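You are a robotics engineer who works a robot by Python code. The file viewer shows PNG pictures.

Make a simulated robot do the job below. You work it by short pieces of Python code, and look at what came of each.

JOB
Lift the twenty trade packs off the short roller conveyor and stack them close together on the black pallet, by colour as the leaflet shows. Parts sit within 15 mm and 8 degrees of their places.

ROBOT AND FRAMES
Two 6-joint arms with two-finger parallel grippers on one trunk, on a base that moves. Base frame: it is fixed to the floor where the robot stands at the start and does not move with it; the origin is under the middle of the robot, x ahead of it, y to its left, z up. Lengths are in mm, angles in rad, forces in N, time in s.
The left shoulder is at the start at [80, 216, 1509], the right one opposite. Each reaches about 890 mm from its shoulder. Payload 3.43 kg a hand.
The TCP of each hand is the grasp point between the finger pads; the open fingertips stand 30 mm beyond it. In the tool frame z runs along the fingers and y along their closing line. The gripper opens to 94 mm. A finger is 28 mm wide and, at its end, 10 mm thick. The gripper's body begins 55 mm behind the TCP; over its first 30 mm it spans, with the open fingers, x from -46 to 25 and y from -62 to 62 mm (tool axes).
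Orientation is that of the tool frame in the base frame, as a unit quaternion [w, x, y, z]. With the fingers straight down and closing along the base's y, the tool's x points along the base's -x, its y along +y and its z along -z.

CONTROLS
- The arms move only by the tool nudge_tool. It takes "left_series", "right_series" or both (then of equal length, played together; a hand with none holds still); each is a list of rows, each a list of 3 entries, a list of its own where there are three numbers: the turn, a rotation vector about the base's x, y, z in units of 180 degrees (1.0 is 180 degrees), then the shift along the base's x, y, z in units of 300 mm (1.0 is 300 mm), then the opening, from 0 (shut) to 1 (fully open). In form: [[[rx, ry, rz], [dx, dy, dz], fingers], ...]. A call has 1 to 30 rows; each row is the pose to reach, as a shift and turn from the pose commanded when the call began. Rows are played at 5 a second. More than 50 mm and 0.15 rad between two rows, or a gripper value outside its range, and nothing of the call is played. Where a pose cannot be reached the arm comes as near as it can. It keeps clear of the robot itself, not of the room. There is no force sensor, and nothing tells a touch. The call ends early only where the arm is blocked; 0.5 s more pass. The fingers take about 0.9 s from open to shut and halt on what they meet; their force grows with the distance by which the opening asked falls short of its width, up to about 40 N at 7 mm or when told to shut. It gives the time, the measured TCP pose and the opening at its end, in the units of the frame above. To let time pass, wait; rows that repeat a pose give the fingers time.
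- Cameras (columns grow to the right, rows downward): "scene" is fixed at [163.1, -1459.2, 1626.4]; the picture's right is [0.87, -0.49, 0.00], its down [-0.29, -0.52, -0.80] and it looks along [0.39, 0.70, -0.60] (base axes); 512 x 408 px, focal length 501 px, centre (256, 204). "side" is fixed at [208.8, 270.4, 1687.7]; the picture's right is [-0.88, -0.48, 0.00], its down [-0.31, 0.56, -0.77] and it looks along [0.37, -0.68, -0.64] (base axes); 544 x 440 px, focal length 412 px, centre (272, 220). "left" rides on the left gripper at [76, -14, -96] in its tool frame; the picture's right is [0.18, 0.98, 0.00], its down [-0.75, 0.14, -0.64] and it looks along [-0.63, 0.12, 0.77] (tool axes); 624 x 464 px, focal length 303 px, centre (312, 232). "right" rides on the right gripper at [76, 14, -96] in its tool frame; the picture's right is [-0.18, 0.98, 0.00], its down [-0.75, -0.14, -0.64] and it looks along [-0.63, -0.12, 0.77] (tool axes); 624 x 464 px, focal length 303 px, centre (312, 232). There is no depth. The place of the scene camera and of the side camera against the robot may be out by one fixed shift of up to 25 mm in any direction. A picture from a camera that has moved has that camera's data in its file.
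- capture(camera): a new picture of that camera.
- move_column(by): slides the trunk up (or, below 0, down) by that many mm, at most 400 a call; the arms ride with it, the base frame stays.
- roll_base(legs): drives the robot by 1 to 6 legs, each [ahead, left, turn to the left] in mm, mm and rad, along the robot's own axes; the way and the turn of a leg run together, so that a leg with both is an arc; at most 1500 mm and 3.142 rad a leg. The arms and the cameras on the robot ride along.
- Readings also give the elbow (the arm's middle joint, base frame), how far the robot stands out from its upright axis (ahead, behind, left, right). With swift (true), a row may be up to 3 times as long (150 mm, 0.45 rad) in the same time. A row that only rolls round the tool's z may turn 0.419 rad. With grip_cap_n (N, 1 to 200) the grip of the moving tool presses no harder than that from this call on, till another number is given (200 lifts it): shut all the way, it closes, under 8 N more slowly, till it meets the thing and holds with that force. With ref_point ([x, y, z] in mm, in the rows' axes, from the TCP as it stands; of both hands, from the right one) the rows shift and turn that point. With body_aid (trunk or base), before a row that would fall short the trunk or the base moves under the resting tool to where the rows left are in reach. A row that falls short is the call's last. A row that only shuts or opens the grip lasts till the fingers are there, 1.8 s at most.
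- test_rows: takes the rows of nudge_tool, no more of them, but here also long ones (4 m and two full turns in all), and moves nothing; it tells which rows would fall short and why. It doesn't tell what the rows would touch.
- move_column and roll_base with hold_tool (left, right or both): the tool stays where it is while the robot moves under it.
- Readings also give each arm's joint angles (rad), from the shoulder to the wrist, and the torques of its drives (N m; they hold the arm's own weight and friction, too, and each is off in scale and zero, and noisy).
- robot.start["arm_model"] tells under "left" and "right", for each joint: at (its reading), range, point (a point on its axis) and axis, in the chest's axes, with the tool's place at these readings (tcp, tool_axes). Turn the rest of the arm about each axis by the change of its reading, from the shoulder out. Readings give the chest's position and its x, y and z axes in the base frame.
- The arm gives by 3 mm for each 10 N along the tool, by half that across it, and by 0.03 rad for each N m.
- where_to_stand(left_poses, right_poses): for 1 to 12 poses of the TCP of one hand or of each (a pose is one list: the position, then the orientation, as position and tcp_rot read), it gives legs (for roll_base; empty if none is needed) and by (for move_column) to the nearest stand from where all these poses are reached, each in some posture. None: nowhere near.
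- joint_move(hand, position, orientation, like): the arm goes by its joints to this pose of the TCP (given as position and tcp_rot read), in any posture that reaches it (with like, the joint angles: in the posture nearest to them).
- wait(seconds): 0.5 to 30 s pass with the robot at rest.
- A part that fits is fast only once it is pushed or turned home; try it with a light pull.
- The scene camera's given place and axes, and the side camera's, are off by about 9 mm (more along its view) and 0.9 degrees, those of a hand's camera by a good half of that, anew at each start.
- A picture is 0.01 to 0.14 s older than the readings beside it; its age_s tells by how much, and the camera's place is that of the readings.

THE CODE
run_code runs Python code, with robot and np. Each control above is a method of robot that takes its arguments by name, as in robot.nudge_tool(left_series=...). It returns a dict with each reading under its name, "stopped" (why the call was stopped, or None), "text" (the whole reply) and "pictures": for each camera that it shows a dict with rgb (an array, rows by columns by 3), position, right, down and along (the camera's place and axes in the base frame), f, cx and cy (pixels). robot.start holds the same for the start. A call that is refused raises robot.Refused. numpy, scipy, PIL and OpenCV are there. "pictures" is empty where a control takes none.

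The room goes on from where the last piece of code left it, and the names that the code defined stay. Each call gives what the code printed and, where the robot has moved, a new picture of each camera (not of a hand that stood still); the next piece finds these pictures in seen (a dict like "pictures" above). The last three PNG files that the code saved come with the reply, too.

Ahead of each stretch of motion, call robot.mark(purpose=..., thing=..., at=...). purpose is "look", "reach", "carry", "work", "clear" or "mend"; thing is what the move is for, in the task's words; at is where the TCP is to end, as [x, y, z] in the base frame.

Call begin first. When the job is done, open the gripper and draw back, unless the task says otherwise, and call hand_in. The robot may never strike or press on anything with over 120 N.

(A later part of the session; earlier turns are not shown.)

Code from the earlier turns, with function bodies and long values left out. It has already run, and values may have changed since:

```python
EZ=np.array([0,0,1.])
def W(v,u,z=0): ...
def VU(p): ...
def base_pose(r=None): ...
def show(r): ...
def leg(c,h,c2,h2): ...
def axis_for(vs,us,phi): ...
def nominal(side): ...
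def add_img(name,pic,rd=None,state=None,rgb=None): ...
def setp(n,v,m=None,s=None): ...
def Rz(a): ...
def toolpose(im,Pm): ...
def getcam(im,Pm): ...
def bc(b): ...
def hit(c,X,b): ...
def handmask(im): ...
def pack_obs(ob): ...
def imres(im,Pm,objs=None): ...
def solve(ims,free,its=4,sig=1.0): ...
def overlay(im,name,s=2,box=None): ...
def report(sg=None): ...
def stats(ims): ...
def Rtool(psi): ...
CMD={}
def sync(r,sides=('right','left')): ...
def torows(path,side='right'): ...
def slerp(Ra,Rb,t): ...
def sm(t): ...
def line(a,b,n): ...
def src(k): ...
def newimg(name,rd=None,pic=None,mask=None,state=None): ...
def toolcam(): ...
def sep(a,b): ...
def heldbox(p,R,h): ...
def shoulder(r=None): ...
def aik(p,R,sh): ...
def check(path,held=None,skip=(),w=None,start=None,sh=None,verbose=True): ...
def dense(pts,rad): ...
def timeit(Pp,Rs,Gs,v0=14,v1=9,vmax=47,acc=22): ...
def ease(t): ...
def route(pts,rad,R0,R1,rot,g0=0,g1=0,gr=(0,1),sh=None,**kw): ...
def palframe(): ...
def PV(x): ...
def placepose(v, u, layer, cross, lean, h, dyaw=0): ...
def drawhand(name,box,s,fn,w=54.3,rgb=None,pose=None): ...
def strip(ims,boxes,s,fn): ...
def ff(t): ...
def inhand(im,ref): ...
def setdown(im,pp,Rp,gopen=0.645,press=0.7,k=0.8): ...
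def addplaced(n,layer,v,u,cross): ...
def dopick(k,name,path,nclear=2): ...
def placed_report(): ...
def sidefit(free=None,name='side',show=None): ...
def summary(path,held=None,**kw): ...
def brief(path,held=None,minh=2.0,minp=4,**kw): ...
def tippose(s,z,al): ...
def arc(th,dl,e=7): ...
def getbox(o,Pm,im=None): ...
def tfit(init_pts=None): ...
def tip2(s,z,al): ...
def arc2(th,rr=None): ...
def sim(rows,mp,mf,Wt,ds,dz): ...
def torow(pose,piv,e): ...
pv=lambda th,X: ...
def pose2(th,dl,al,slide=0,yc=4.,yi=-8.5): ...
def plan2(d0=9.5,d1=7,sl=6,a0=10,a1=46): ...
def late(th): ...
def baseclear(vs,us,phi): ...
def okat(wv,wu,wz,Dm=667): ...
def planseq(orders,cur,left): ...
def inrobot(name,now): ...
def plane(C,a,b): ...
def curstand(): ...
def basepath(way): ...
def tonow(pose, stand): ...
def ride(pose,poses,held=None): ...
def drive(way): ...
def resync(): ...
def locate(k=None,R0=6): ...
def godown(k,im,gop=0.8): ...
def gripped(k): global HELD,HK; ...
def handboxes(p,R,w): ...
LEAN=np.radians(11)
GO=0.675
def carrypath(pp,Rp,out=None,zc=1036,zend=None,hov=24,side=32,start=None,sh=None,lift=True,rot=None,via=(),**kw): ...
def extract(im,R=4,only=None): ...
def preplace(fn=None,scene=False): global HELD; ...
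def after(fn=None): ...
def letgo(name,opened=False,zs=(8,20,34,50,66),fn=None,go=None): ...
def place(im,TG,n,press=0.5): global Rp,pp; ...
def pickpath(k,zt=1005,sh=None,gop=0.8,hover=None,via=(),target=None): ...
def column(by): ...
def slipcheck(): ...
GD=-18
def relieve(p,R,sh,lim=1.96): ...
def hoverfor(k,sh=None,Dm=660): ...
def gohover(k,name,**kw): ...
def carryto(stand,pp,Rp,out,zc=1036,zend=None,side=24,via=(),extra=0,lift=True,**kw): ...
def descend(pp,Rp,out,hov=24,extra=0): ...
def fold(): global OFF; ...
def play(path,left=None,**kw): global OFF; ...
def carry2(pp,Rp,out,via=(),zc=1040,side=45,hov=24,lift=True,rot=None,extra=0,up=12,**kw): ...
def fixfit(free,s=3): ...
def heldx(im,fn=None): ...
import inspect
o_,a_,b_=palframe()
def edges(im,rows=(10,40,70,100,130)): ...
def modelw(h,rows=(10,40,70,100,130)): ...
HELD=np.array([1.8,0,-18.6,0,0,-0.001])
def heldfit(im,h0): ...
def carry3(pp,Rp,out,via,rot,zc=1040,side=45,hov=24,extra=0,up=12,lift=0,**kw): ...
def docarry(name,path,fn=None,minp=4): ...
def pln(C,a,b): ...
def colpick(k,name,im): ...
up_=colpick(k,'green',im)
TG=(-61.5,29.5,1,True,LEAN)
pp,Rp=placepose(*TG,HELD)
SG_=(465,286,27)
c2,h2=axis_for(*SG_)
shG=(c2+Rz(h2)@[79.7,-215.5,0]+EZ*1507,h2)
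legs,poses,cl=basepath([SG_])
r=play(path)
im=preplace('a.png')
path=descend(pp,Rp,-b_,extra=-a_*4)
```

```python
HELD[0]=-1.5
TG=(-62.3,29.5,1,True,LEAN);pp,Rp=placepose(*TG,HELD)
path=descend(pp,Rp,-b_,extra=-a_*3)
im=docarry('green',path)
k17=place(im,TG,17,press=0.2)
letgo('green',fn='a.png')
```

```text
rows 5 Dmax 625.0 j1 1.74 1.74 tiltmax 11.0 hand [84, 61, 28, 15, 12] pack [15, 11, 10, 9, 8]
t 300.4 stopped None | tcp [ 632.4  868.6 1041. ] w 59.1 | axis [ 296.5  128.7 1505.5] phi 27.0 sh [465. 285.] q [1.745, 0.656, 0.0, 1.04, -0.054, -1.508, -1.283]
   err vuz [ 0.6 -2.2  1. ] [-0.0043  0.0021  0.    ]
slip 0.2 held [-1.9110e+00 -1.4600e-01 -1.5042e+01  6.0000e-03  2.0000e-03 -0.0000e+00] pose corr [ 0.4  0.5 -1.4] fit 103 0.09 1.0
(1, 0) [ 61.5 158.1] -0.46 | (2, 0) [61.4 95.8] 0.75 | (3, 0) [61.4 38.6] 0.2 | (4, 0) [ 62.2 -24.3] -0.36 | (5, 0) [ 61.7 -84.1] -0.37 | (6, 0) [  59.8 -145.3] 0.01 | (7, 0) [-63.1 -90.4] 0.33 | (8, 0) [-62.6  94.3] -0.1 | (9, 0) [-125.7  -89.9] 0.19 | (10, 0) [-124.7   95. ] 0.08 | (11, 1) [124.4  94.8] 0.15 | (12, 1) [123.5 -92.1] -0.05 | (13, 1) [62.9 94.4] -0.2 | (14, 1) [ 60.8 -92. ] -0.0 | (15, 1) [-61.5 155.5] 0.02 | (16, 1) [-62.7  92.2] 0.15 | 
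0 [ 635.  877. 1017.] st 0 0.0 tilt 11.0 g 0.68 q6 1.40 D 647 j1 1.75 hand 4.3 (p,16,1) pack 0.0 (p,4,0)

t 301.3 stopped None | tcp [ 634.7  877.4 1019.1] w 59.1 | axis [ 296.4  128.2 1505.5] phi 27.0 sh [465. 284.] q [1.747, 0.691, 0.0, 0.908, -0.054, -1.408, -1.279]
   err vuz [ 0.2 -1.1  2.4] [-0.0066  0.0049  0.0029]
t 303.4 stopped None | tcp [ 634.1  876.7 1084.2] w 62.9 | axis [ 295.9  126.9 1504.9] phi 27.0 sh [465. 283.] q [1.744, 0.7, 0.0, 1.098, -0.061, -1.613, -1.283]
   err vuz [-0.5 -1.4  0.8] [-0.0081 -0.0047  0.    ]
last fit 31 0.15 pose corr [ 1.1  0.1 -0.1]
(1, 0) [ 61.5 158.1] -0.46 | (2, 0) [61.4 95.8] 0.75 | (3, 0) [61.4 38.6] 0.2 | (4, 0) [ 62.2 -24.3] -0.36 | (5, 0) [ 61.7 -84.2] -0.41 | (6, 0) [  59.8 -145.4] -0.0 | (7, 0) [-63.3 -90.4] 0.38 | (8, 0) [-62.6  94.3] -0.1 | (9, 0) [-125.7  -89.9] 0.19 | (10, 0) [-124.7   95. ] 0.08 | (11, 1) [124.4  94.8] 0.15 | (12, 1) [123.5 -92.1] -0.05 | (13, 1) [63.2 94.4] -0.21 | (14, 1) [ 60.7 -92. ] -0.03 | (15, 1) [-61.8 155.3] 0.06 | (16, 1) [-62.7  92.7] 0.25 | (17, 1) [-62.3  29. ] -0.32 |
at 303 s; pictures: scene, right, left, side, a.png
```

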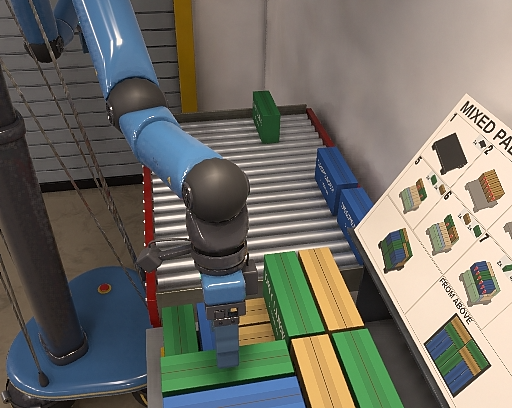

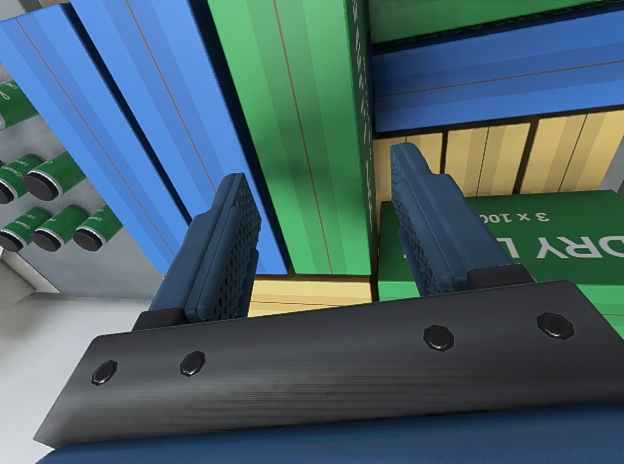

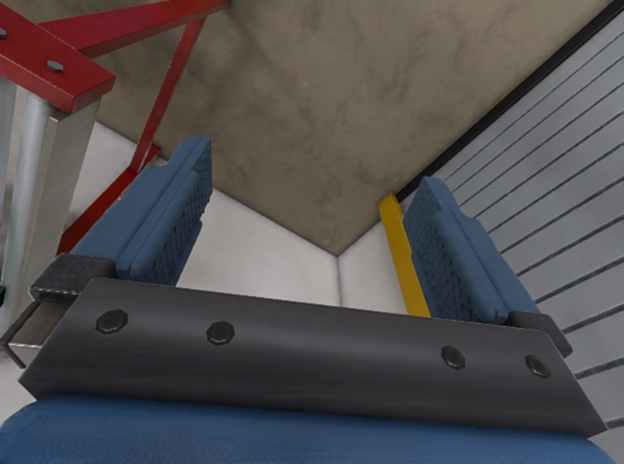

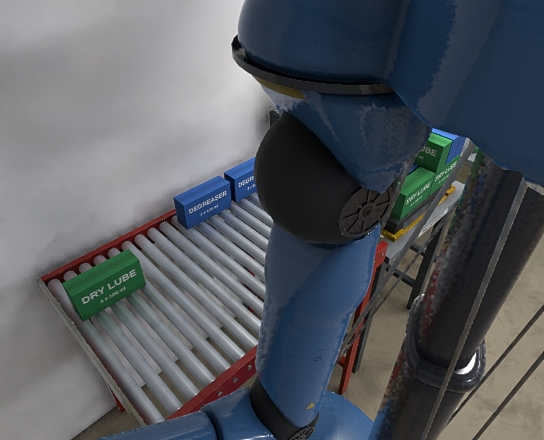

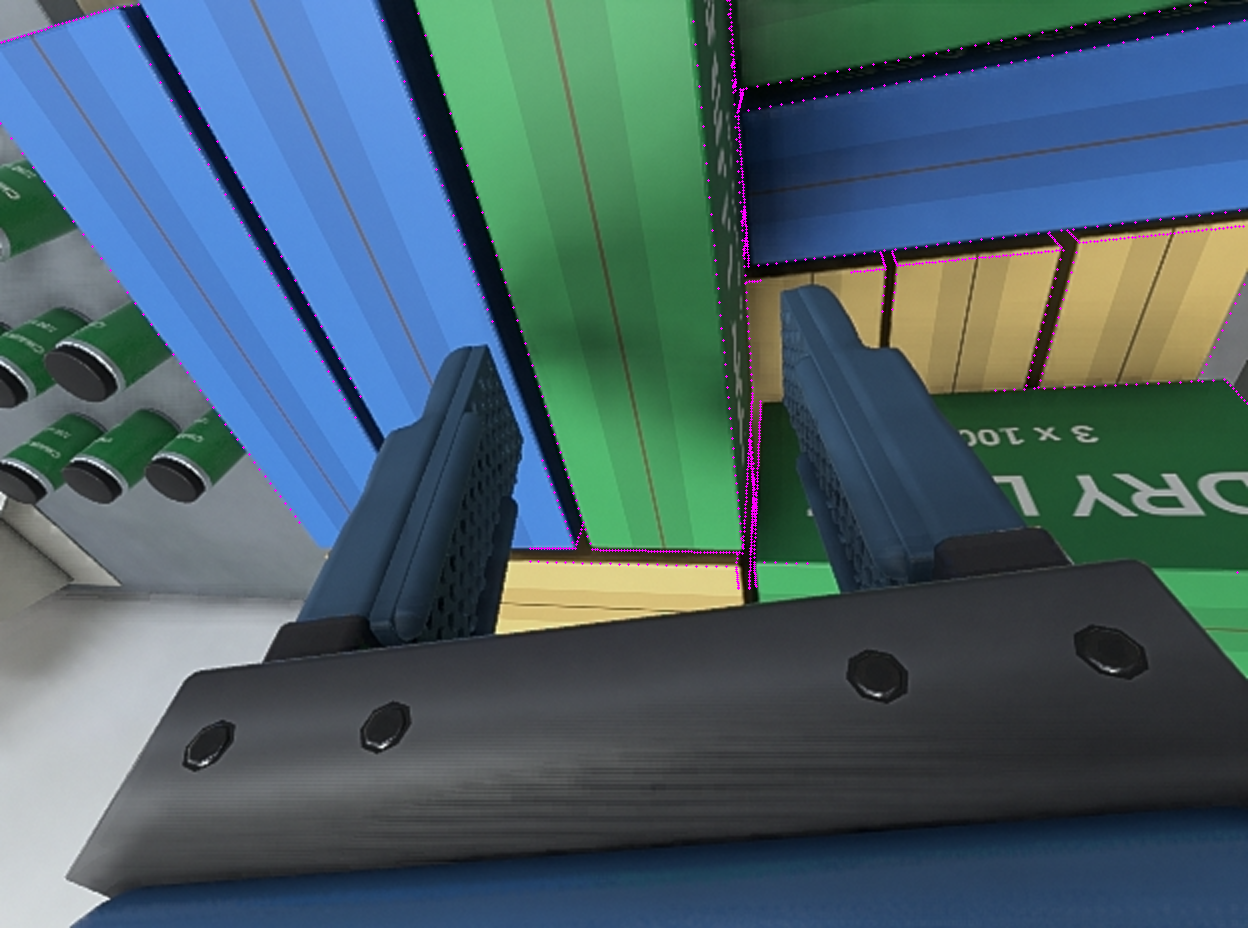

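```python
k=(3,3);print(VU(src(k)[0]).round(1),hoverfor(k))
path=pickpath(k,hover=hoverfor(k),via=[W(720,640,1088),W(865,300,1062)]);summary(path);brief(path)
```

```text
[ 906.4 -138.8  920.6] 146.79437247453757
0 [ 643.  855. 1087.] st 25 0.02 tilt 10.7 g 0.68 q6 1.67 D 603 j1 1.72 hand 25.0 (p,17,1)
1 [ 655.  819. 1092.] st 38 0.13 tilt 10.0 g 0.69 q6 1.76 D 576 j1 1.68 hand 36.3 (p,17,1)
2 [ 669.  783. 1094.] st 39 0.14 tilt 9.2 g 0.73 q6 1.83 D 550 j1 1.64 hand 43.1 (p,17,1)
3 [ 683.  741. 1093.] st 44 0.14 tilt 8.3 g 0.76 q6 1.89 D 523 j1 1.58 hand 42.9 (p,14,1)
4 [ 700.  697. 1091.] st 48 0.13 tilt 7.5 g 0.79 q6 1.94 D 497 j1 1.51 hand 35.9 (p,14,1)
5 [ 717.  652. 1088.] st 48 0.11 tilt 8.1 g 0.8 q6 1.96 D 471 j1 1.43 hand 33.9 (p,14,1)
6 [ 735.  608. 1085.] st 48 0.09 tilt 9.1 g 0.8 q6 1.96 D 447 j1 1.33 hand 35.0 (p,14,1)
7 [ 753.  563. 1082.] st 48 0.08 tilt 9.5 g 0.8 q6 1.96 D 431 j1 1.22 hand 49.1 (p,14,1)
8 [ 772.  519. 1079.] st 48 0.07 tilt 9.5 g 0.8 q6 1.96 D 419 j1 1.11 hand 120.8 leaflet
9 [ 790.  475. 1075.] st 48 0.07 tilt 9.2 g 0.8 q6 1.96 D 414 j1 0.98 hand 170.6 leaflet
10 [ 809.  431. 1072.] st 48 0.06 tilt 8.8 g 0.8 q6 1.96 D 414 j1 0.86 hand 215.0 conv
11 [ 825.  386. 1069.] st 48 0.06 tilt 8.2 g 0.8 q6 1.96 D 418 j1 0.73 hand 212.4 conv
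12 [ 840.  341. 1066.] st 48 0.06 tilt 7.6 g 0.8 q6 1.96 D 425 j1 0.60 hand 210.2 conv
13 [ 852.  295. 1064.] st 48 0.06 tilt 6.8 g 0.8 q6 1.96 D 435 j1 0.48 hand 208.3 conv
14 [ 862.  248. 1062.] st 48 0.05 tilt 5.9 g 0.8 q6 1.96 D 448 j1 0.37 hand 206.7 conv
15 [ 871.  201. 1060.] st 48 0.05 tilt 4.8 g 0.8 q6 1.96 D 466 j1 0.26 hand 205.7 conv
16 [ 878.  154. 1058.] st 48 0.05 tilt 3.3 g 0.8 q6 1.96 D 487 j1 0.16 hand 205.2 conv
17 [ 883.  106. 1056.] st 48 0.06 tilt 1.5 g 0.8 q6 1.96 D 513 j1 0.06 hand 205.1 conv
18 [ 888.   58. 1055.] st 48 0.04 tilt 1.0 g 0.8 q6 1.93 D 537 j1 -0.02 hand 204.3 conv
19 [ 892.   11. 1054.] st 48 0.04 tilt 0.7 g 0.8 q6 1.88 D 563 j1 -0.10 hand 203.1 conv
20 [ 897.  -37. 1052.] st 48 0.04 tilt 0.5 g 0.8 q6 1.82 D 592 j1 -0.17 hand 202.0 conv
21 [ 901.  -85. 1051.] st 48 0.03 tilt 0.2 g 0.8 q6 1.73 D 622 j1 -0.23 hand 100.3 (s,(3,3))
22 [ 905. -122. 1050.] st 38 0.02 tilt 0.0 g 0.8 q6 1.64 D 648 j1 -0.27 hand 99.3 (s,(3,3))
23 [ 906. -139. 1049.] st 17 0.0 tilt 0.0 g 0.8 q6 1.58 D 660 j1 -0.29 hand 98.8 (s,(3,3))

rows 24 Dmax 660.0 j1 -0.29 1.72 tiltmax 10.7 hand [25, 36, 43, 42, 35, 33, 35, 49, 99, 99, 99, 99, 99, 99, 99, 99, 99, 99, 99, 99, 99, 99, 99, 98]
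at 303 s; pictures: scene, side
```

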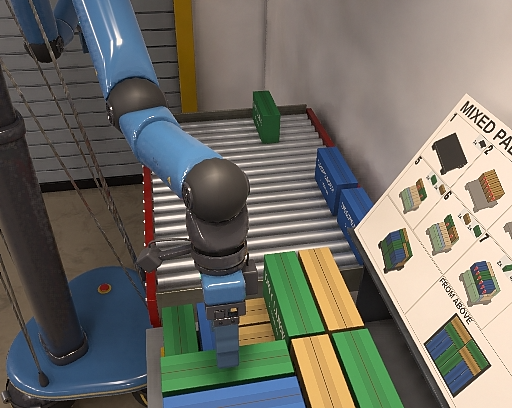

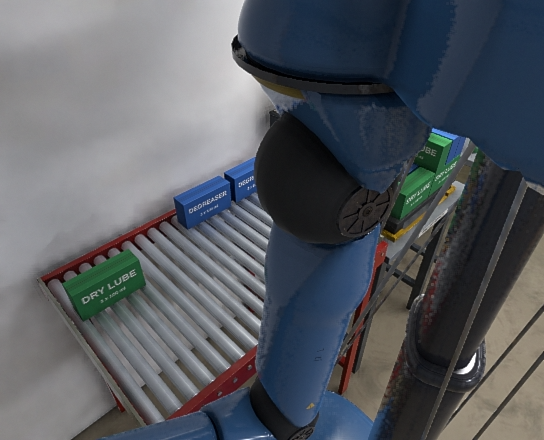

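```python
im=gohover(k,'green',via=[W(720,640,1088),W(865,300,1062)])
up_=colpick(k,'green',im)
TG=(-62.5,-32.7,1,True,LEAN);pp,Rp=placepose(*TG,HELD)
robot.mark(purpose='carry',thing='green trade pack',at=pp.tolist())
column(up_);slipcheck()
path=carry2(pp,Rp,-b_,via=[W(850,330,1050),W(610,600,1050)],side=45,lift=False,extra=-a_*4,rot=(0.2,1.9));summary(path,HELD);summary([(pp,Rp,GO)],HELD,start=(pp,Rp,0))
print(robot.test_rows(right_series=torows(path))['text'])
```

```text
hover 146.79437247453757
rows 24 Dmax 660.0 j1 -0.29 1.72 tiltmax 10.7 hand [25, 36, 43, 42, 35, 33, 35, 49, 99, 99, 99, 99, 99, 99, 99, 99, 99, 99, 99, 99, 99, 99, 99, 98]
t 308.6 stopped None | tcp [ 905.9 -139.7 1051.4] w 74.9 | axis [ 295.9  126.8 1504.9] phi 27.0 sh [465. 283.] q [-0.295, 0.836, 0.0, 0.745, -0.005, -1.583, -0.803]
   err vuz [-0.5 -0.8  2. ] [-0.0068  0.0025  0.0001]
pose corr [-0.2 -0.4  0.2] fit 49 0.1 1.0 pack moved [0.6 1.5 0. ]
to go [   1.3    2.9 -149.1]
t 310.9 stopped None | tcp [ 907.3 -139.9  901.5] w 74.9 | axis [ 295.7  126.5 1355.4] phi 27.0 sh [465. 282.] q [-0.291, 0.838, 0.0, 0.742, -0.003, -1.581, -0.805]
left [-0.2  2.9  1. ]
t 312.1 stopped None | tcp [ 907.4 -137.5  900.1] w 59.2 | axis [ 295.6  126.7 1355.4] phi 27.0 sh [464. 283.] q [-0.29, 0.829, 0.0, 0.756, -0.003, -1.585, -0.806]
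   err vuz [ 1.  -1.3 -0.8] [-0.004   0.002   0.0001]
held [ 6.5400e-01 -2.6800e-01 -1.7747e+01 -1.0000e-03 -2.0000e-03  1.0000e-03] pose corr [0. 0. 0.]
HELD [ 6.5400e-01  0.0000e+00 -2.0144e+01  0.0000e+00  0.0000e+00  1.0000e-03] lateral 0.6
t 314.5 stopped None | tcp [ 906.2 -137.5 1049.3] w 59.2 | axis [ 295.2  127.7 1503.7] phi 27.0 sh [464. 284.] q [-0.29, 0.827, 0.0, 0.763, -0.003, -1.59, -0.806]
slip so far 0.1 [  0.65  -0.27 -17.66   0.    -0.     0.  ]
0 [ 905. -124. 1050.] st 13 0.0 tilt 0.0 g 0.0 q6 1.63 D 650 j1 -0.27 hand 199.8 conv pack 150.6 conv
1 [ 902.  -98. 1050.] st 26 0.0 tilt 0.0 g 0.0 q6 1.70 D 632 j1 -0.25 hand 199.8 conv pack 150.6 conv
2 [ 897.  -60. 1050.] st 39 0.0 tilt 0.0 g 0.0 q6 1.78 D 606 j1 -0.20 hand 199.8 conv pack 150.6 conv
3 [ 892.  -19. 1050.] st 41 0.03 tilt 0.3 g 0.0 q6 1.84 D 580 j1 -0.15 hand 199.6 conv pack 150.3 conv
4 [ 887.   22. 1050.] st 41 0.06 tilt 0.7 g 0.0 q6 1.89 D 556 j1 -0.09 hand 199.3 conv pack 149.7 conv
5 [ 883.   63. 1050.] st 41 0.07 tilt 1.3 g 0.0 q6 1.93 D 534 j1 -0.02 hand 199.0 conv pack 149.0 conv
6 [ 878.  103. 1050.] st 41 0.08 tilt 1.8 g 0.0 q6 1.95 D 514 j1 0.05 hand 198.6 conv pack 93.4 (s,(4,1))
7 [ 872.  144. 1050.] st 41 0.08 tilt 2.9 g 0.0 q6 1.96 D 493 j1 0.12 hand 197.8 conv pack 85.9 (s,(4,1))
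8 [ 865.  185. 1050.] st 41 0.09 tilt 4.1 g 0.0 q6 1.96 D 474 j1 0.20 hand 197.1 conv pack 72.3 (s,(4,1))
9 [ 856.  225. 1050.] st 41 0.1 tilt 5.1 g 0.0 q6 1.96 D 458 j1 0.29 hand 196.4 conv pack 59.9 (s,(4,1))
10 [ 844.  264. 1050.] st 41 0.11 tilt 6.0 g 0.0 q6 1.96 D 443 j1 0.38 hand 195.9 conv pack 62.1 (s,(4,1))
11 [ 829.  302. 1050.] st 41 0.11 tilt 6.8 g 0.0 q6 1.96 D 430 j1 0.47 hand 195.4 conv pack 68.4 (s,(4,1))
12 [ 812.  340. 1050.] st 41 0.11 tilt 7.4 g 0.0 q6 1.96 D 418 j1 0.57 hand 195.0 conv pack 78.5 (s,(4,1))
13 [ 793.  376. 1050.] st 41 0.12 tilt 7.9 g 0.0 q6 1.96 D 409 j1 0.68 hand 194.6 conv pack 145.8 conv
14 [ 771.  411. 1050.] st 41 0.12 tilt 8.2 g 0.0 q6 1.96 D 402 j1 0.79 hand 194.4 conv pack 144.4 stop
15 [ 747.  444. 1050.] st 41 0.11 tilt 8.7 g 0.0 q6 1.95 D 396 j1 0.91 hand 192.2 stop pack 140.6 stop
16 [ 720.  476. 1050.] st 41 0.11 tilt 9.4 g 0.0 q6 1.94 D 390 j1 1.04 hand 187.5 stop pack 136.5 stop
17 [ 694.  507. 1050.] st 41 0.1 tilt 10.0 g 0.0 q6 1.92 D 387 j1 1.16 hand 182.5 stop pack 132.1 stop
18 [ 669.  540. 1050.] st 41 0.1 tilt 10.6 g 0.0 q6 1.90 D 391 j1 1.29 hand 176.5 stop pack 97.1 (p,7,0)
19 [ 648.  575. 1050.] st 41 0.07 tilt 11.0 g 0.0 q6 1.88 D 402 j1 1.41 hand 171.1 stop pack 64.5 (p,12,1)
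20 [ 631.  612. 1050.] st 41 0.0 tilt 11.0 g 0.0 q6 1.87 D 419 j1 1.52 hand 170.7 stop pack 27.4 (p,14,1)
21 [ 619.  652. 1049.] st 41 0.0 tilt 11.0 g 0.0 q6 1.85 D 443 j1 1.60 hand 80.8 (p,14,1) pack 16.0 (p,14,1)
22 [ 616.  692. 1049.] st 41 0.0 tilt 11.0 g 0.0 q6 1.82 D 473 j1 1.65 hand 72.7 (p,14,1) pack 23.5 (p,14,1)
23 [ 619.  731. 1048.] st 39 0.0 tilt 11.0 g 0.0 q6 1.78 D 505 j1 1.68 hand 66.6 (p,14,1) pack 22.8 (p,14,1)
24 [ 623.  770. 1045.] st 39 0.0 tilt 11.0 g 0.0 q6 1.72 D 540 j1 1.70 hand 50.4 (p,17,1) pack 18.3 (p,14,1)
25 [ 629.  796. 1040.] st 27 0.0 tilt 11.0 g 0.0 q6 1.66 D 566 j1 1.71 hand 24.3 (p,17,1) pack 12.7 (p,14,1)
26 [ 632.  809. 1036.] st 14 0.0 tilt 11.0 g 0.0 q6 1.63 D 580 j1 1.71 hand 11.4 (p,17,1) pack 9.2 (p,14,1)

0 [ 636.  816. 1013.] st 0 0.0 tilt 11.0 g 0.68 q6 1.54 D 597 j1 1.71 hand 2.6 (p,17,1) pack 0.0 (p,5,0)

every row is in reach
at 315 s; pictures: scene, right, side
```

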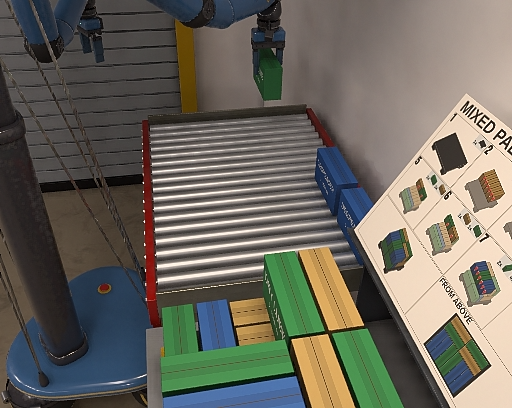

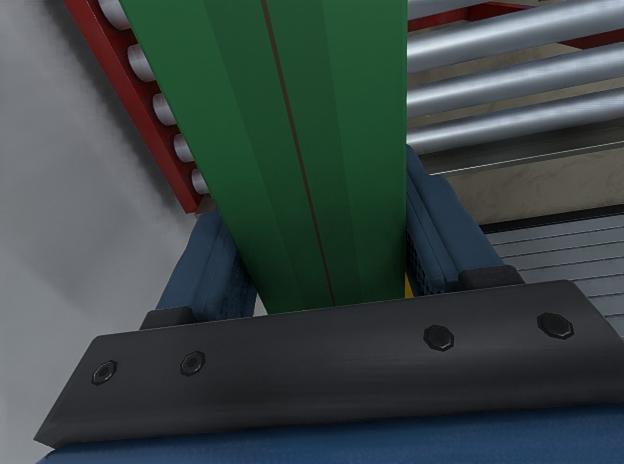

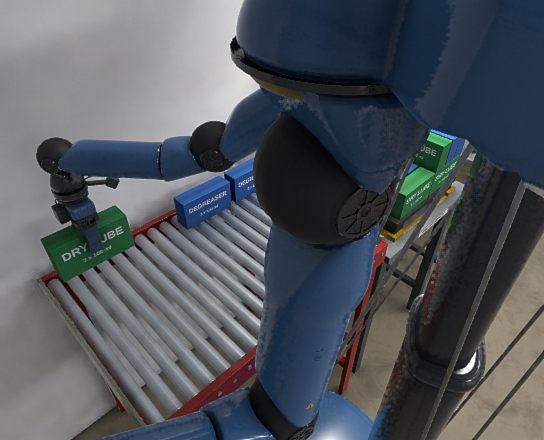

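```python
HELD[2]=-19.7
TG=(-62.5,-33.2,1,True,LEAN);pp,Rp=placepose(*TG,HELD)
path=carry2(pp,Rp,-b_,via=[W(852,335,1050),W(604,600,1050)],side=45,lift=False,extra=-a_*4,rot=(0.2,1.9))
im=docarry('green',path);heldx1(im,'a.png');e=edges(im);print((e[:,1]-e[:,0]).mean(),HELD)
```

```text
rows 27 Dmax 650.0 j1 -0.27 1.71 tiltmax 11.0 hand [99, 99, 99, 99, 99, 99, 99, 99, 99, 99, 99, 99, 99, 99, 99, 99, 99, 99, 99, 99, 99, 80, 73, 68, 51, 25, 11] pack [99, 99, 99, 99, 99, 99, 91, 84, 70, 58, 60, 66, 77, 99, 99, 99, 99, 99, 97, 64, 27, 19, 26, 24, 18, 12, 9]
t 320.4 stopped None | tcp [ 632.8  810.9 1034.8] w 59.2 | axis [ 295.9  128.9 1503.7] phi 27.0 sh [465. 285.] q [1.71, 0.473, 0.0, 1.337, -0.063, -1.627, -1.253]
   err vuz [ 0.3  2.2 -2.1] [-0.0009 -0.0025 -0.0025]
slip -0.5 held [ 6.5400e-01 -1.6500e-01 -1.8285e+01  5.0000e-03 -1.2000e-02 -1.0000e-03] pose corr [ 0.2 -0.4 -1.5] fit 109 0.08 0.99
(1, 0) [ 61.5 158.1] -0.46 | (2, 0) [61.4 95.8] 0.75 | (3, 0) [61.4 38.6] 0.2 | (4, 0) [ 62.2 -24.3] -0.36 | (5, 0) [ 61.7 -84.2] -0.41 | (6, 0) [  59.8 -145.3] 0.05 | (7, 0) [-63.3 -90.4] 0.38 | (8, 0) [-62.6  94.3] -0.1 | (9, 0) [-125.7  -90.3] 0.22 | (10, 0) [-124.7   95. ] 0.08 | (11, 1) [124.4  94.8] 0.15 | (12, 1) [123.5 -92.1] -0.05 | (13, 1) [63.2 94.4] -0.21 | (14, 1) [ 60.7 -92. ] -0.03 | (15, 1) [-61.8 155.3] 0.05 | (16, 1) [-62.7  92.9] 0.25 | (17, 1) [-62.3  29.4] -0.34 | 
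held by fixed cameras [  0.2  -0.2 -20.2] +- 0.4 assumed [  0.7   0.  -20.2]
254.45843505277807 [ 6.54304988e-01  0.00000000e+00 -2.02380030e+01  0.00000000e+00
  0.00000000e+00 -1.24556744e-03]
at 320 s; pictures: scene, right, side, a.png
```

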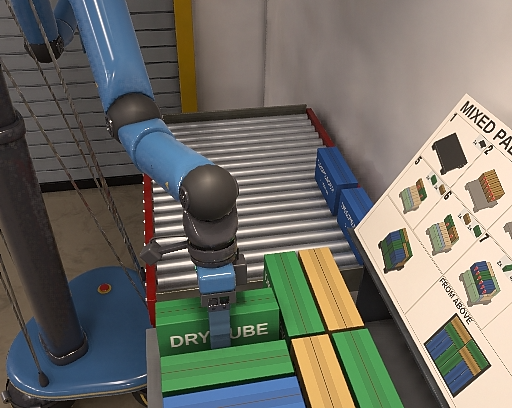

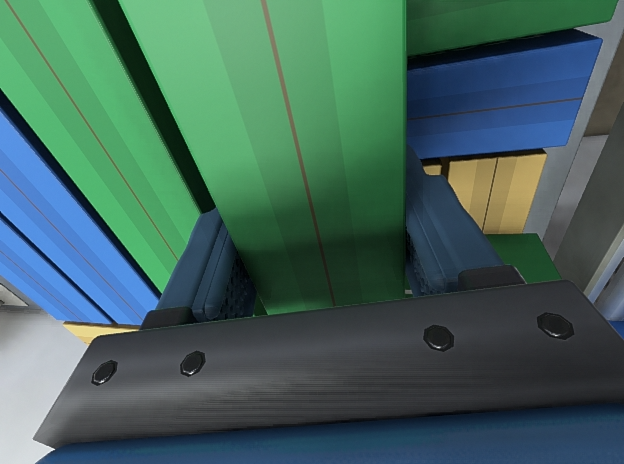

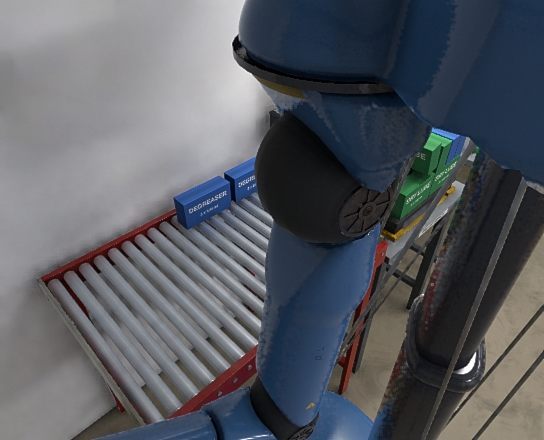

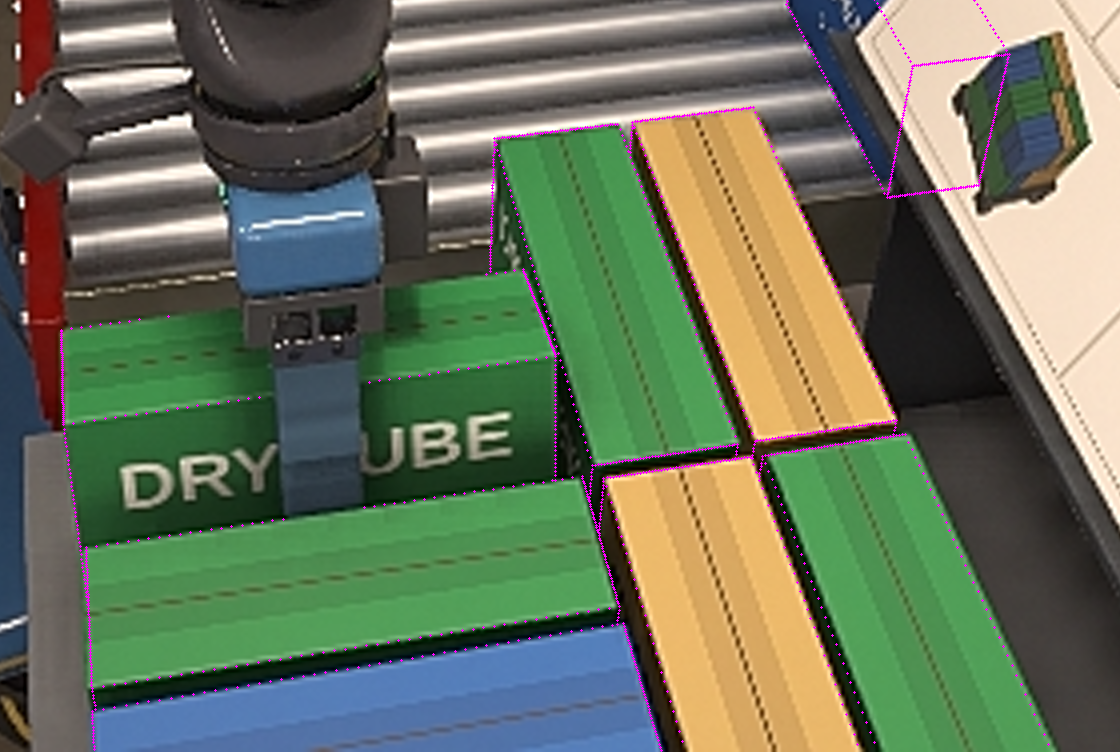

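```python
HELD[2]=-19.9;HELD[0]=0.4
TG=(-62.5,-33.0,1,True,LEAN)
k18=place(im,TG,18,press=0.2)
letgo('green',fn='a.png')
k=(4,0);print(VU(src(k)[0]).round(1),hoverfor(k))
path=pickpath(k,hover=hoverfor(k),via=[W(740,580,1090),W(900,450,1070)]);summary(path)
```

```text
0 [ 636.  816. 1013.] st 0 0.0 tilt 11.0 g 0.68 q6 1.55 D 596 j1 1.71 hand 3.4 (p,17,1) pack 0.0 (p,5,0)

t 321.3 stopped None | tcp [ 637.1  815.1 1014.1] w 59.2 | axis [ 295.6  128.6 1503.7] phi 27.0 sh [464. 284.] q [1.705, 0.485, 0.0, 1.251, -0.065, -1.553, -1.244]
   err vuz [ 0.9  0.2 -1. ] [-0.0011 -0.0017  0.0006]
t 323.3 stopped None | tcp [ 636.7  813.7 1081.7] w 63.1 | axis [ 295.3  128.6 1503.1] phi 27.0 sh [464. 284.] q [1.705, 0.515, 0.0, 1.414, -0.065, -1.745, -1.257]
   err vuz [ 0.2 -1.2  0.9] [-0.0011 -0.0017  0.0006]
last fit 31 0.14 pose corr [ 0.2  0.5 -0.9]
(1, 0) [ 61.5 158.1] -0.46 | (2, 0) [61.4 95.8] 0.75 | (3, 0) [61.4 38.6] 0.2 | (4, 0) [ 62.2 -24.3] -0.36 | (5, 0) [ 61.7 -84.2] -0.41 | (6, 0) [  59.8 -145.5] -0.0 | (7, 0) [-63.1 -90.8] 0.35 | (8, 0) [-62.6  94.3] -0.1 | (9, 0) [-125.7  -90.3] 0.22 | (10, 0) [-124.7   95. ] 0.08 | (11, 1) [124.4  94.8] 0.15 | (12, 1) [123.5 -92.1] -0.05 | (13, 1) [63.2 94.4] -0.21 | (14, 1) [ 60.5 -92.1] -0.04 | (15, 1) [-61.8 155.3] 0.05 | (16, 1) [-62.7  92.9] 0.22 | (17, 1) [-62.3  30. ] -0.32 | (18, 1) [-62.5 -33.5] 0.09 | 
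[1019.9  457.8  920.6] 130
0 [ 647.  792. 1084.] st 25 0.02 tilt 10.9 g 0.68 q6 1.79 D 548 j1 1.67 hand 24.8 (p,18,1)
1 [ 662.  758. 1089.] st 38 0.13 tilt 10.1 g 0.69 q6 1.86 D 524 j1 1.62 hand 33.9 (p,18,1)
2 [ 677.  722. 1092.] st 39 0.14 tilt 9.3 g 0.73 q6 1.91 D 501 j1 1.57 hand 40.7 (p,18,1)
3 [ 695.  681. 1092.] st 45 0.14 tilt 8.6 g 0.76 q6 1.96 D 478 j1 1.49 hand 38.0 (p,14,1)
4 [ 717.  638. 1091.] st 48 0.14 tilt 10.0 g 0.79 q6 1.96 D 452 j1 1.40 hand 38.1 (p,14,1)
5 [ 743.  598. 1089.] st 48 0.13 tilt 10.3 g 0.8 q6 1.96 D 439 j1 1.29 hand 41.5 (p,14,1)
6 [ 774.  561. 1085.] st 48 0.13 tilt 9.9 g 0.8 q6 1.96 D 438 j1 1.18 hand 82.9 shelf
7 [ 807.  527. 1081.] st 48 0.12 tilt 8.9 g 0.8 q6 1.96 D 447 j1 1.07 hand 84.7 leaflet
8 [ 844.  496. 1077.] st 48 0.12 tilt 7.3 g 0.8 q6 1.96 D 466 j1 0.96 hand 89.1 leaflet
9 [ 883.  472. 1070.] st 46 0.13 tilt 4.1 g 0.8 q6 1.96 D 500 j1 0.88 hand 94.6 leaflet
10 [ 923.  458. 1061.] st 43 0.13 tilt 2.0 g 0.8 q6 1.92 D 539 j1 0.83 hand 77.9 leaflet
11 [ 967.  454. 1049.] st 46 0.14 tilt 1.0 g 0.8 q6 1.82 D 584 j1 0.79 hand 79.2 leaflet
12 [1004.  457. 1038.] st 38 0.1 tilt 0.2 g 0.8 q6 1.71 D 623 j1 0.78 hand 74.6 shelf
13 [1020.  458. 1033.] st 17 0.03 tilt 0.0 g 0.8 q6 1.64 D 640 j1 0.77 hand 64.8 shelf
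at 323 s; pictures: scene, right, side, a.png
```

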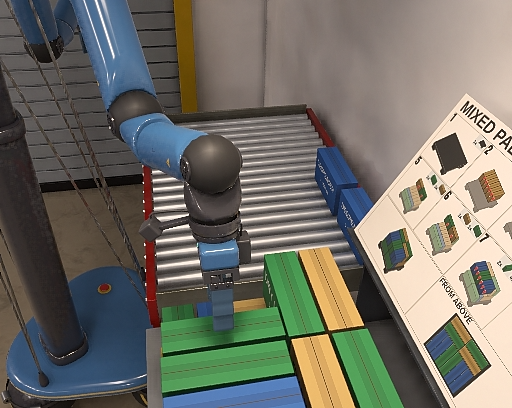

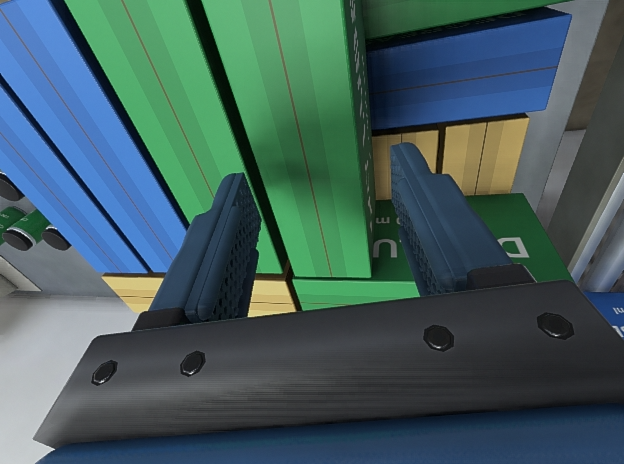

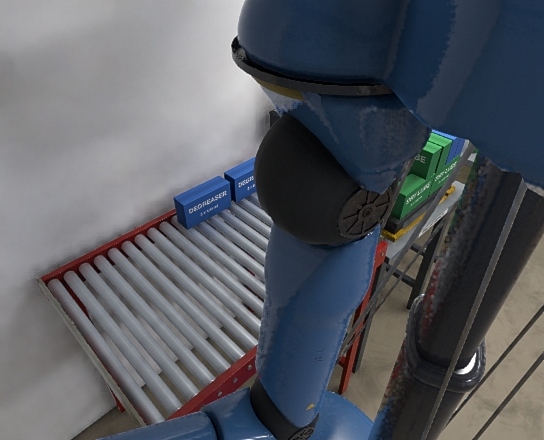

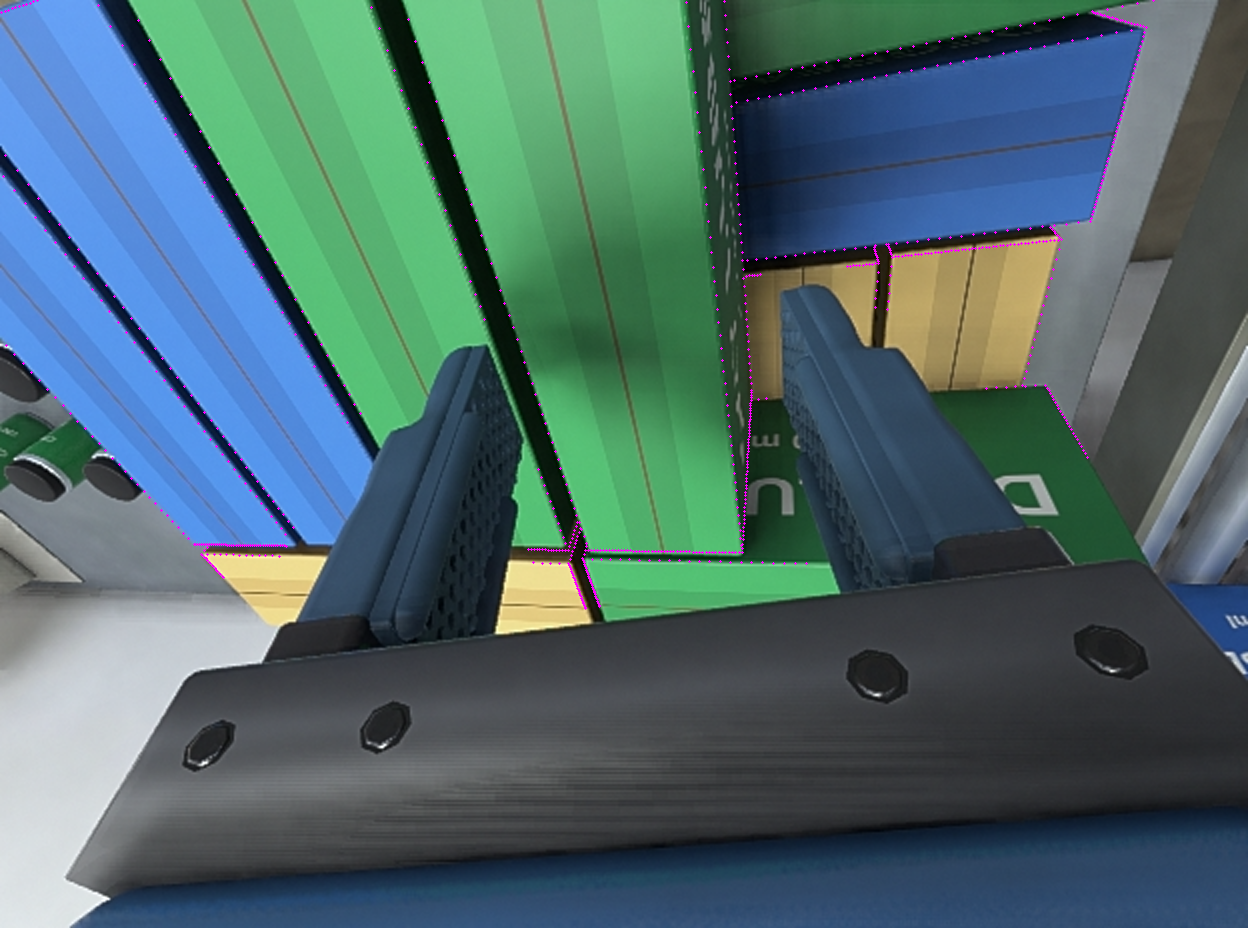

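```python
im=gohover(k,'blue',via=[W(740,580,1090),W(900,450,1070)])
top,dy=src(k);R1=CMD['right'][1];summary([(top+EZ*GD+EZ*z,R1,0.8) for z in (90,45,0)])
up_=colpick(k,'blue',im)
TG=(-62.5,-95,1,True,LEAN);pp,Rp=placepose(*TG,HELD)
robot.mark(purpose='carry',thing='blue trade pack',at=pp.tolist())
column(up_);slipcheck()
path=carry2(pp,Rp,-b_,via=[W(850,440,1046),W(612,565,1050)],side=42,lift=False,extra=-a_*4,rot=(0.15,2.0));summary(path,HELD);summary([(pp,Rp,GO)],HELD,start=(pp,Rp,0))
print(robot.test_rows(right_series=torows(path))['text'])
```

```text
hover 130
rows 14 Dmax 640.0 j1 0.77 1.67 tiltmax 10.9 hand [24, 33, 40, 38, 38, 41, 82, 84, 89, 94, 77, 79, 74, 64]
t 327.2 stopped None | tcp [1018.5  458.4 1033.4] w 75.0 | axis [ 295.8  128.7 1503.1] phi 27.0 sh [465. 285.] q [0.778, 0.695, 0.0, 0.958, 0.002, -1.651, -1.885]
   err vuz [-1.4  0.5  0.8] [ 0.0004  0.0028 -0.0008]
pose corr [ 0.1 -0.3  0.4] fit 83 0.1 0.99 pack moved [-0.4 -0.4  0. ]
0 [1019.  457.  993.] st 40 0.0 tilt 0.0 g 0.8 q6 1.51 D 657 j1 0.77 hand 42.0 (s,(4,0))
1 [1019.  457.  948.] st 45 0.0 tilt 0.0 g 0.8 q6 1.28 D 679 j1 0.77 hand 9.6 (s,(4,0))
2 [1019.  457.  903.] st 45 0.0 tilt 0.0 g 0.8 q6 1.09 D 703 j1 0.77 hand 9.6 (s,(4,0))

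to go [   1.3   -0.3 -131.7]
t 329.4 stopped None | tcp [1017.2  457.7  902.8] w 75.0 | axis [ 295.6  127.5 1373.5] phi 27.0 sh [464. 283.] q [0.778, 0.696, 0.0, 0.956, 0.002, -1.649, -1.885]
left [ 2.1 -0.  -0.5]
t 330.6 stopped None | tcp [1017.8  459.1  901.8] w 58.8 | axis [ 295.9  127.6 1373.5] phi 27.0 sh [465. 283.] q [0.778, 0.695, 0.0, 0.958, 0.003, -1.648, -1.883]
   err vuz [-1.7  1.1  0.7] [ 0.0004  0.0028 -0.0008]
held [-4.1800e-01 -1.9800e-01 -1.7141e+01  4.0000e-03  1.0000e-03 -2.0000e-03] pose corr [0. 0. 0.]
HELD [-4.1800e-01  0.0000e+00 -1.8475e+01  0.0000e+00  0.0000e+00 -2.0000e-03] lateral -1.8
t 332.8 stopped None | tcp [1020.2  459.2 1033. ] w 58.8 | axis [ 296.2  127.5 1501.8] phi 27.0 sh [465. 283.] q [0.778, 0.695, 0.0, 0.963, 0.002, -1.656, -1.885]
slip so far 0.0 [ -0.42  -0.2  -17.1    0.     0.    -0.  ]
0 [1004.  457. 1034.] st 15 0.0 tilt 0.0 g 0.0 q6 1.70 D 624 j1 0.78 hand 65.0 shelf pack 32.2 (s,(4,1))
1 [ 975.  455. 1036.] st 30 0.07 tilt 0.5 g 0.0 q6 1.78 D 596 j1 0.79 hand 72.1 shelf pack 33.5 (s,(4,1))
2 [ 942.  455. 1039.] st 33 0.14 tilt 1.6 g 0.0 q6 1.83 D 565 j1 0.81 hand 73.9 shelf pack 35.2 (s,(4,1))
3 [ 913.  456. 1040.] st 29 0.14 tilt 2.6 g 0.0 q6 1.87 D 537 j1 0.83 hand 81.4 leaflet pack 37.1 (s,(4,1))
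4 [ 885.  459. 1042.] st 28 0.14 tilt 3.6 g 0.0 q6 1.90 D 513 j1 0.85 hand 83.2 leaflet pack 50.6 (s,(4,1))
5 [ 858.  463. 1043.] st 27 0.14 tilt 4.6 g 0.0 q6 1.91 D 490 j1 0.88 hand 106.0 leaflet pack 72.8 shelf
6 [ 832.  468. 1045.] st 27 0.14 tilt 5.6 g 0.0 q6 1.93 D 469 j1 0.91 hand 122.4 leaflet pack 106.9 shelf
7 [ 804.  476. 1046.] st 28 0.14 tilt 6.6 g 0.0 q6 1.93 D 450 j1 0.95 hand 147.3 leaflet pack 126.4 stop
8 [ 775.  485. 1047.] st 30 0.14 tilt 7.5 g 0.0 q6 1.94 D 431 j1 1.00 hand 162.3 leaflet pack 123.5 (p,6,0)
9 [ 744.  497. 1048.] st 33 0.14 tilt 8.4 g 0.0 q6 1.93 D 414 j1 1.07 hand 181.2 stop pack 118.9 (p,6,0)
10 [ 710.  514. 1048.] st 38 0.14 tilt 9.3 g 0.0 q6 1.92 D 400 j1 1.16 hand 179.5 stop pack 114.9 (p,6,0)
11 [ 675.  535. 1049.] st 40 0.13 tilt 10.1 g 0.0 q6 1.91 D 390 j1 1.28 hand 176.6 stop pack 111.0 (p,6,0)
12 [ 647.  560. 1049.] st 39 0.14 tilt 10.8 g 0.0 q6 1.89 D 391 j1 1.39 hand 172.1 stop pack 78.3 (p,9,0)
13 [ 625.  595. 1050.] st 40 0.03 tilt 11.0 g 0.0 q6 1.88 D 403 j1 1.51 hand 170.8 stop pack 44.6 (p,14,1)
14 [ 616.  634. 1050.] st 40 0.0 tilt 11.0 g 0.0 q6 1.87 D 427 j1 1.59 hand 100.0 (p,14,1) pack 23.5 (p,14,1)
15 [ 617.  670. 1050.] st 36 0.0 tilt 11.0 g 0.0 q6 1.84 D 455 j1 1.63 hand 77.7 (p,14,1) pack 22.4 (p,14,1)
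16 [ 622.  708. 1047.] st 39 0.0 tilt 11.0 g 0.0 q6 1.80 D 487 j1 1.66 hand 50.1 (p,18,1) pack 18.4 (p,14,1)
17 [ 627.  734. 1042.] st 27 0.0 tilt 11.0 g 0.0 q6 1.76 D 513 j1 1.67 hand 24.3 (p,18,1) pack 12.7 (p,14,1)
18 [ 631.  747. 1038.] st 14 0.0 tilt 11.0 g 0.0 q6 1.73 D 526 j1 1.67 hand 11.5 (p,18,1) pack 9.0 (p,14,1)

0 [ 635.  753. 1015.] st 0 0.0 tilt 11.0 g 0.68 q6 1.66 D 544 j1 1.67 hand 2.7 (p,18,1) pack 0.0 (p,6,0)

every row is in reach
at 333 s; pictures: scene, right, side
```

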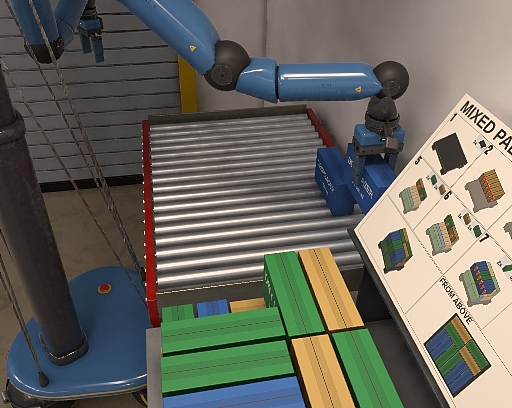

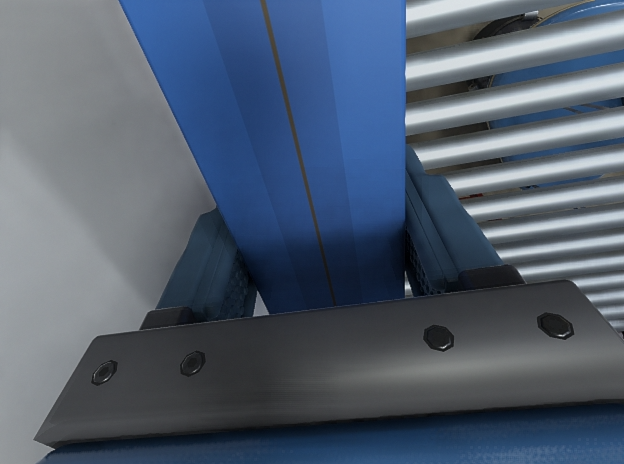

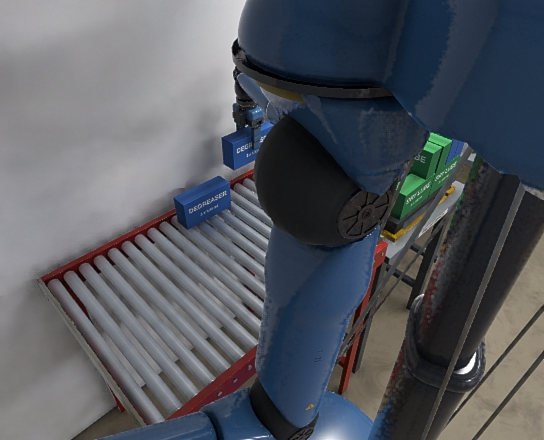

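```python
im=docarry('blue',path);heldx1(im,'a.png');e=edges(im);print((e[:,1]-e[:,0]).mean(),HELD)
```

```text
rows 19 Dmax 624.0 j1 0.78 1.67 tiltmax 11.0 hand [65, 72, 73, 81, 83, 99, 99, 99, 99, 99, 99, 99, 99, 99, 99, 77, 50, 24, 11] pack [32, 33, 35, 37, 50, 72, 99, 99, 99, 99, 99, 99, 78, 44, 23, 22, 18, 12, 9]
t 337.6 stopped None | tcp [ 632.4  747.9 1038.8] w 58.8 | axis [ 295.8  127.9 1501.9] phi 27.0 sh [465. 284.] q [1.667, 0.302, 0.0, 1.618, -0.073, -1.737, -1.216]
   err vuz [1.2 1.2 0.7] [-0.0048 -0.0024  0.0008]
slip 0.1 held [-4.180e-01 -2.150e-01 -1.701e+01  8.000e-03 -0.000e+00 -3.000e-03] pose corr [-0.2 -0.6 -2. ] fit 118 0.11 1.0
(1, 0) [ 61.5 158.1] -0.46 | (2, 0) [61.4 95.8] 0.75 | (3, 0) [61.4 38.6] 0.2 | (4, 0) [ 62.2 -24.3] -0.36 | (5, 0) [ 61.7 -84.2] -0.41 | (6, 0) [  59.8 -145.5] -0.0 | (7, 0) [-63.1 -91.6] 0.31 | (8, 0) [-62.6  94.3] -0.1 | (9, 0) [-125.7  -90.2] 0.22 | (10, 0) [-124.7   95. ] 0.08 | (11, 1) [124.4  94.8] 0.15 | (12, 1) [123.5 -92.1] -0.05 | (13, 1) [63.2 94.2] -0.2 | (14, 1) [ 60.5 -92.1] -0.04 | (15, 1) [-61.8 155.4] 0.04 | (16, 1) [-62.7  93.1] 0.2 | (17, 1) [-62.3  30.5] -0.32 | (18, 1) [-62.5 -32.9] 0.37 | 
held by fixed cameras [  0.6   0.7 -19.9] +- 0.5 assumed [ -0.4   0.  -18.3]
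253.1871044403303 [-4.17800838e-01  0.00000000e+00 -1.83441050e+01  0.00000000e+00
  0.00000000e+00 -3.19736793e-03]
at 338 s; pictures: scene, right, side, a.png
```

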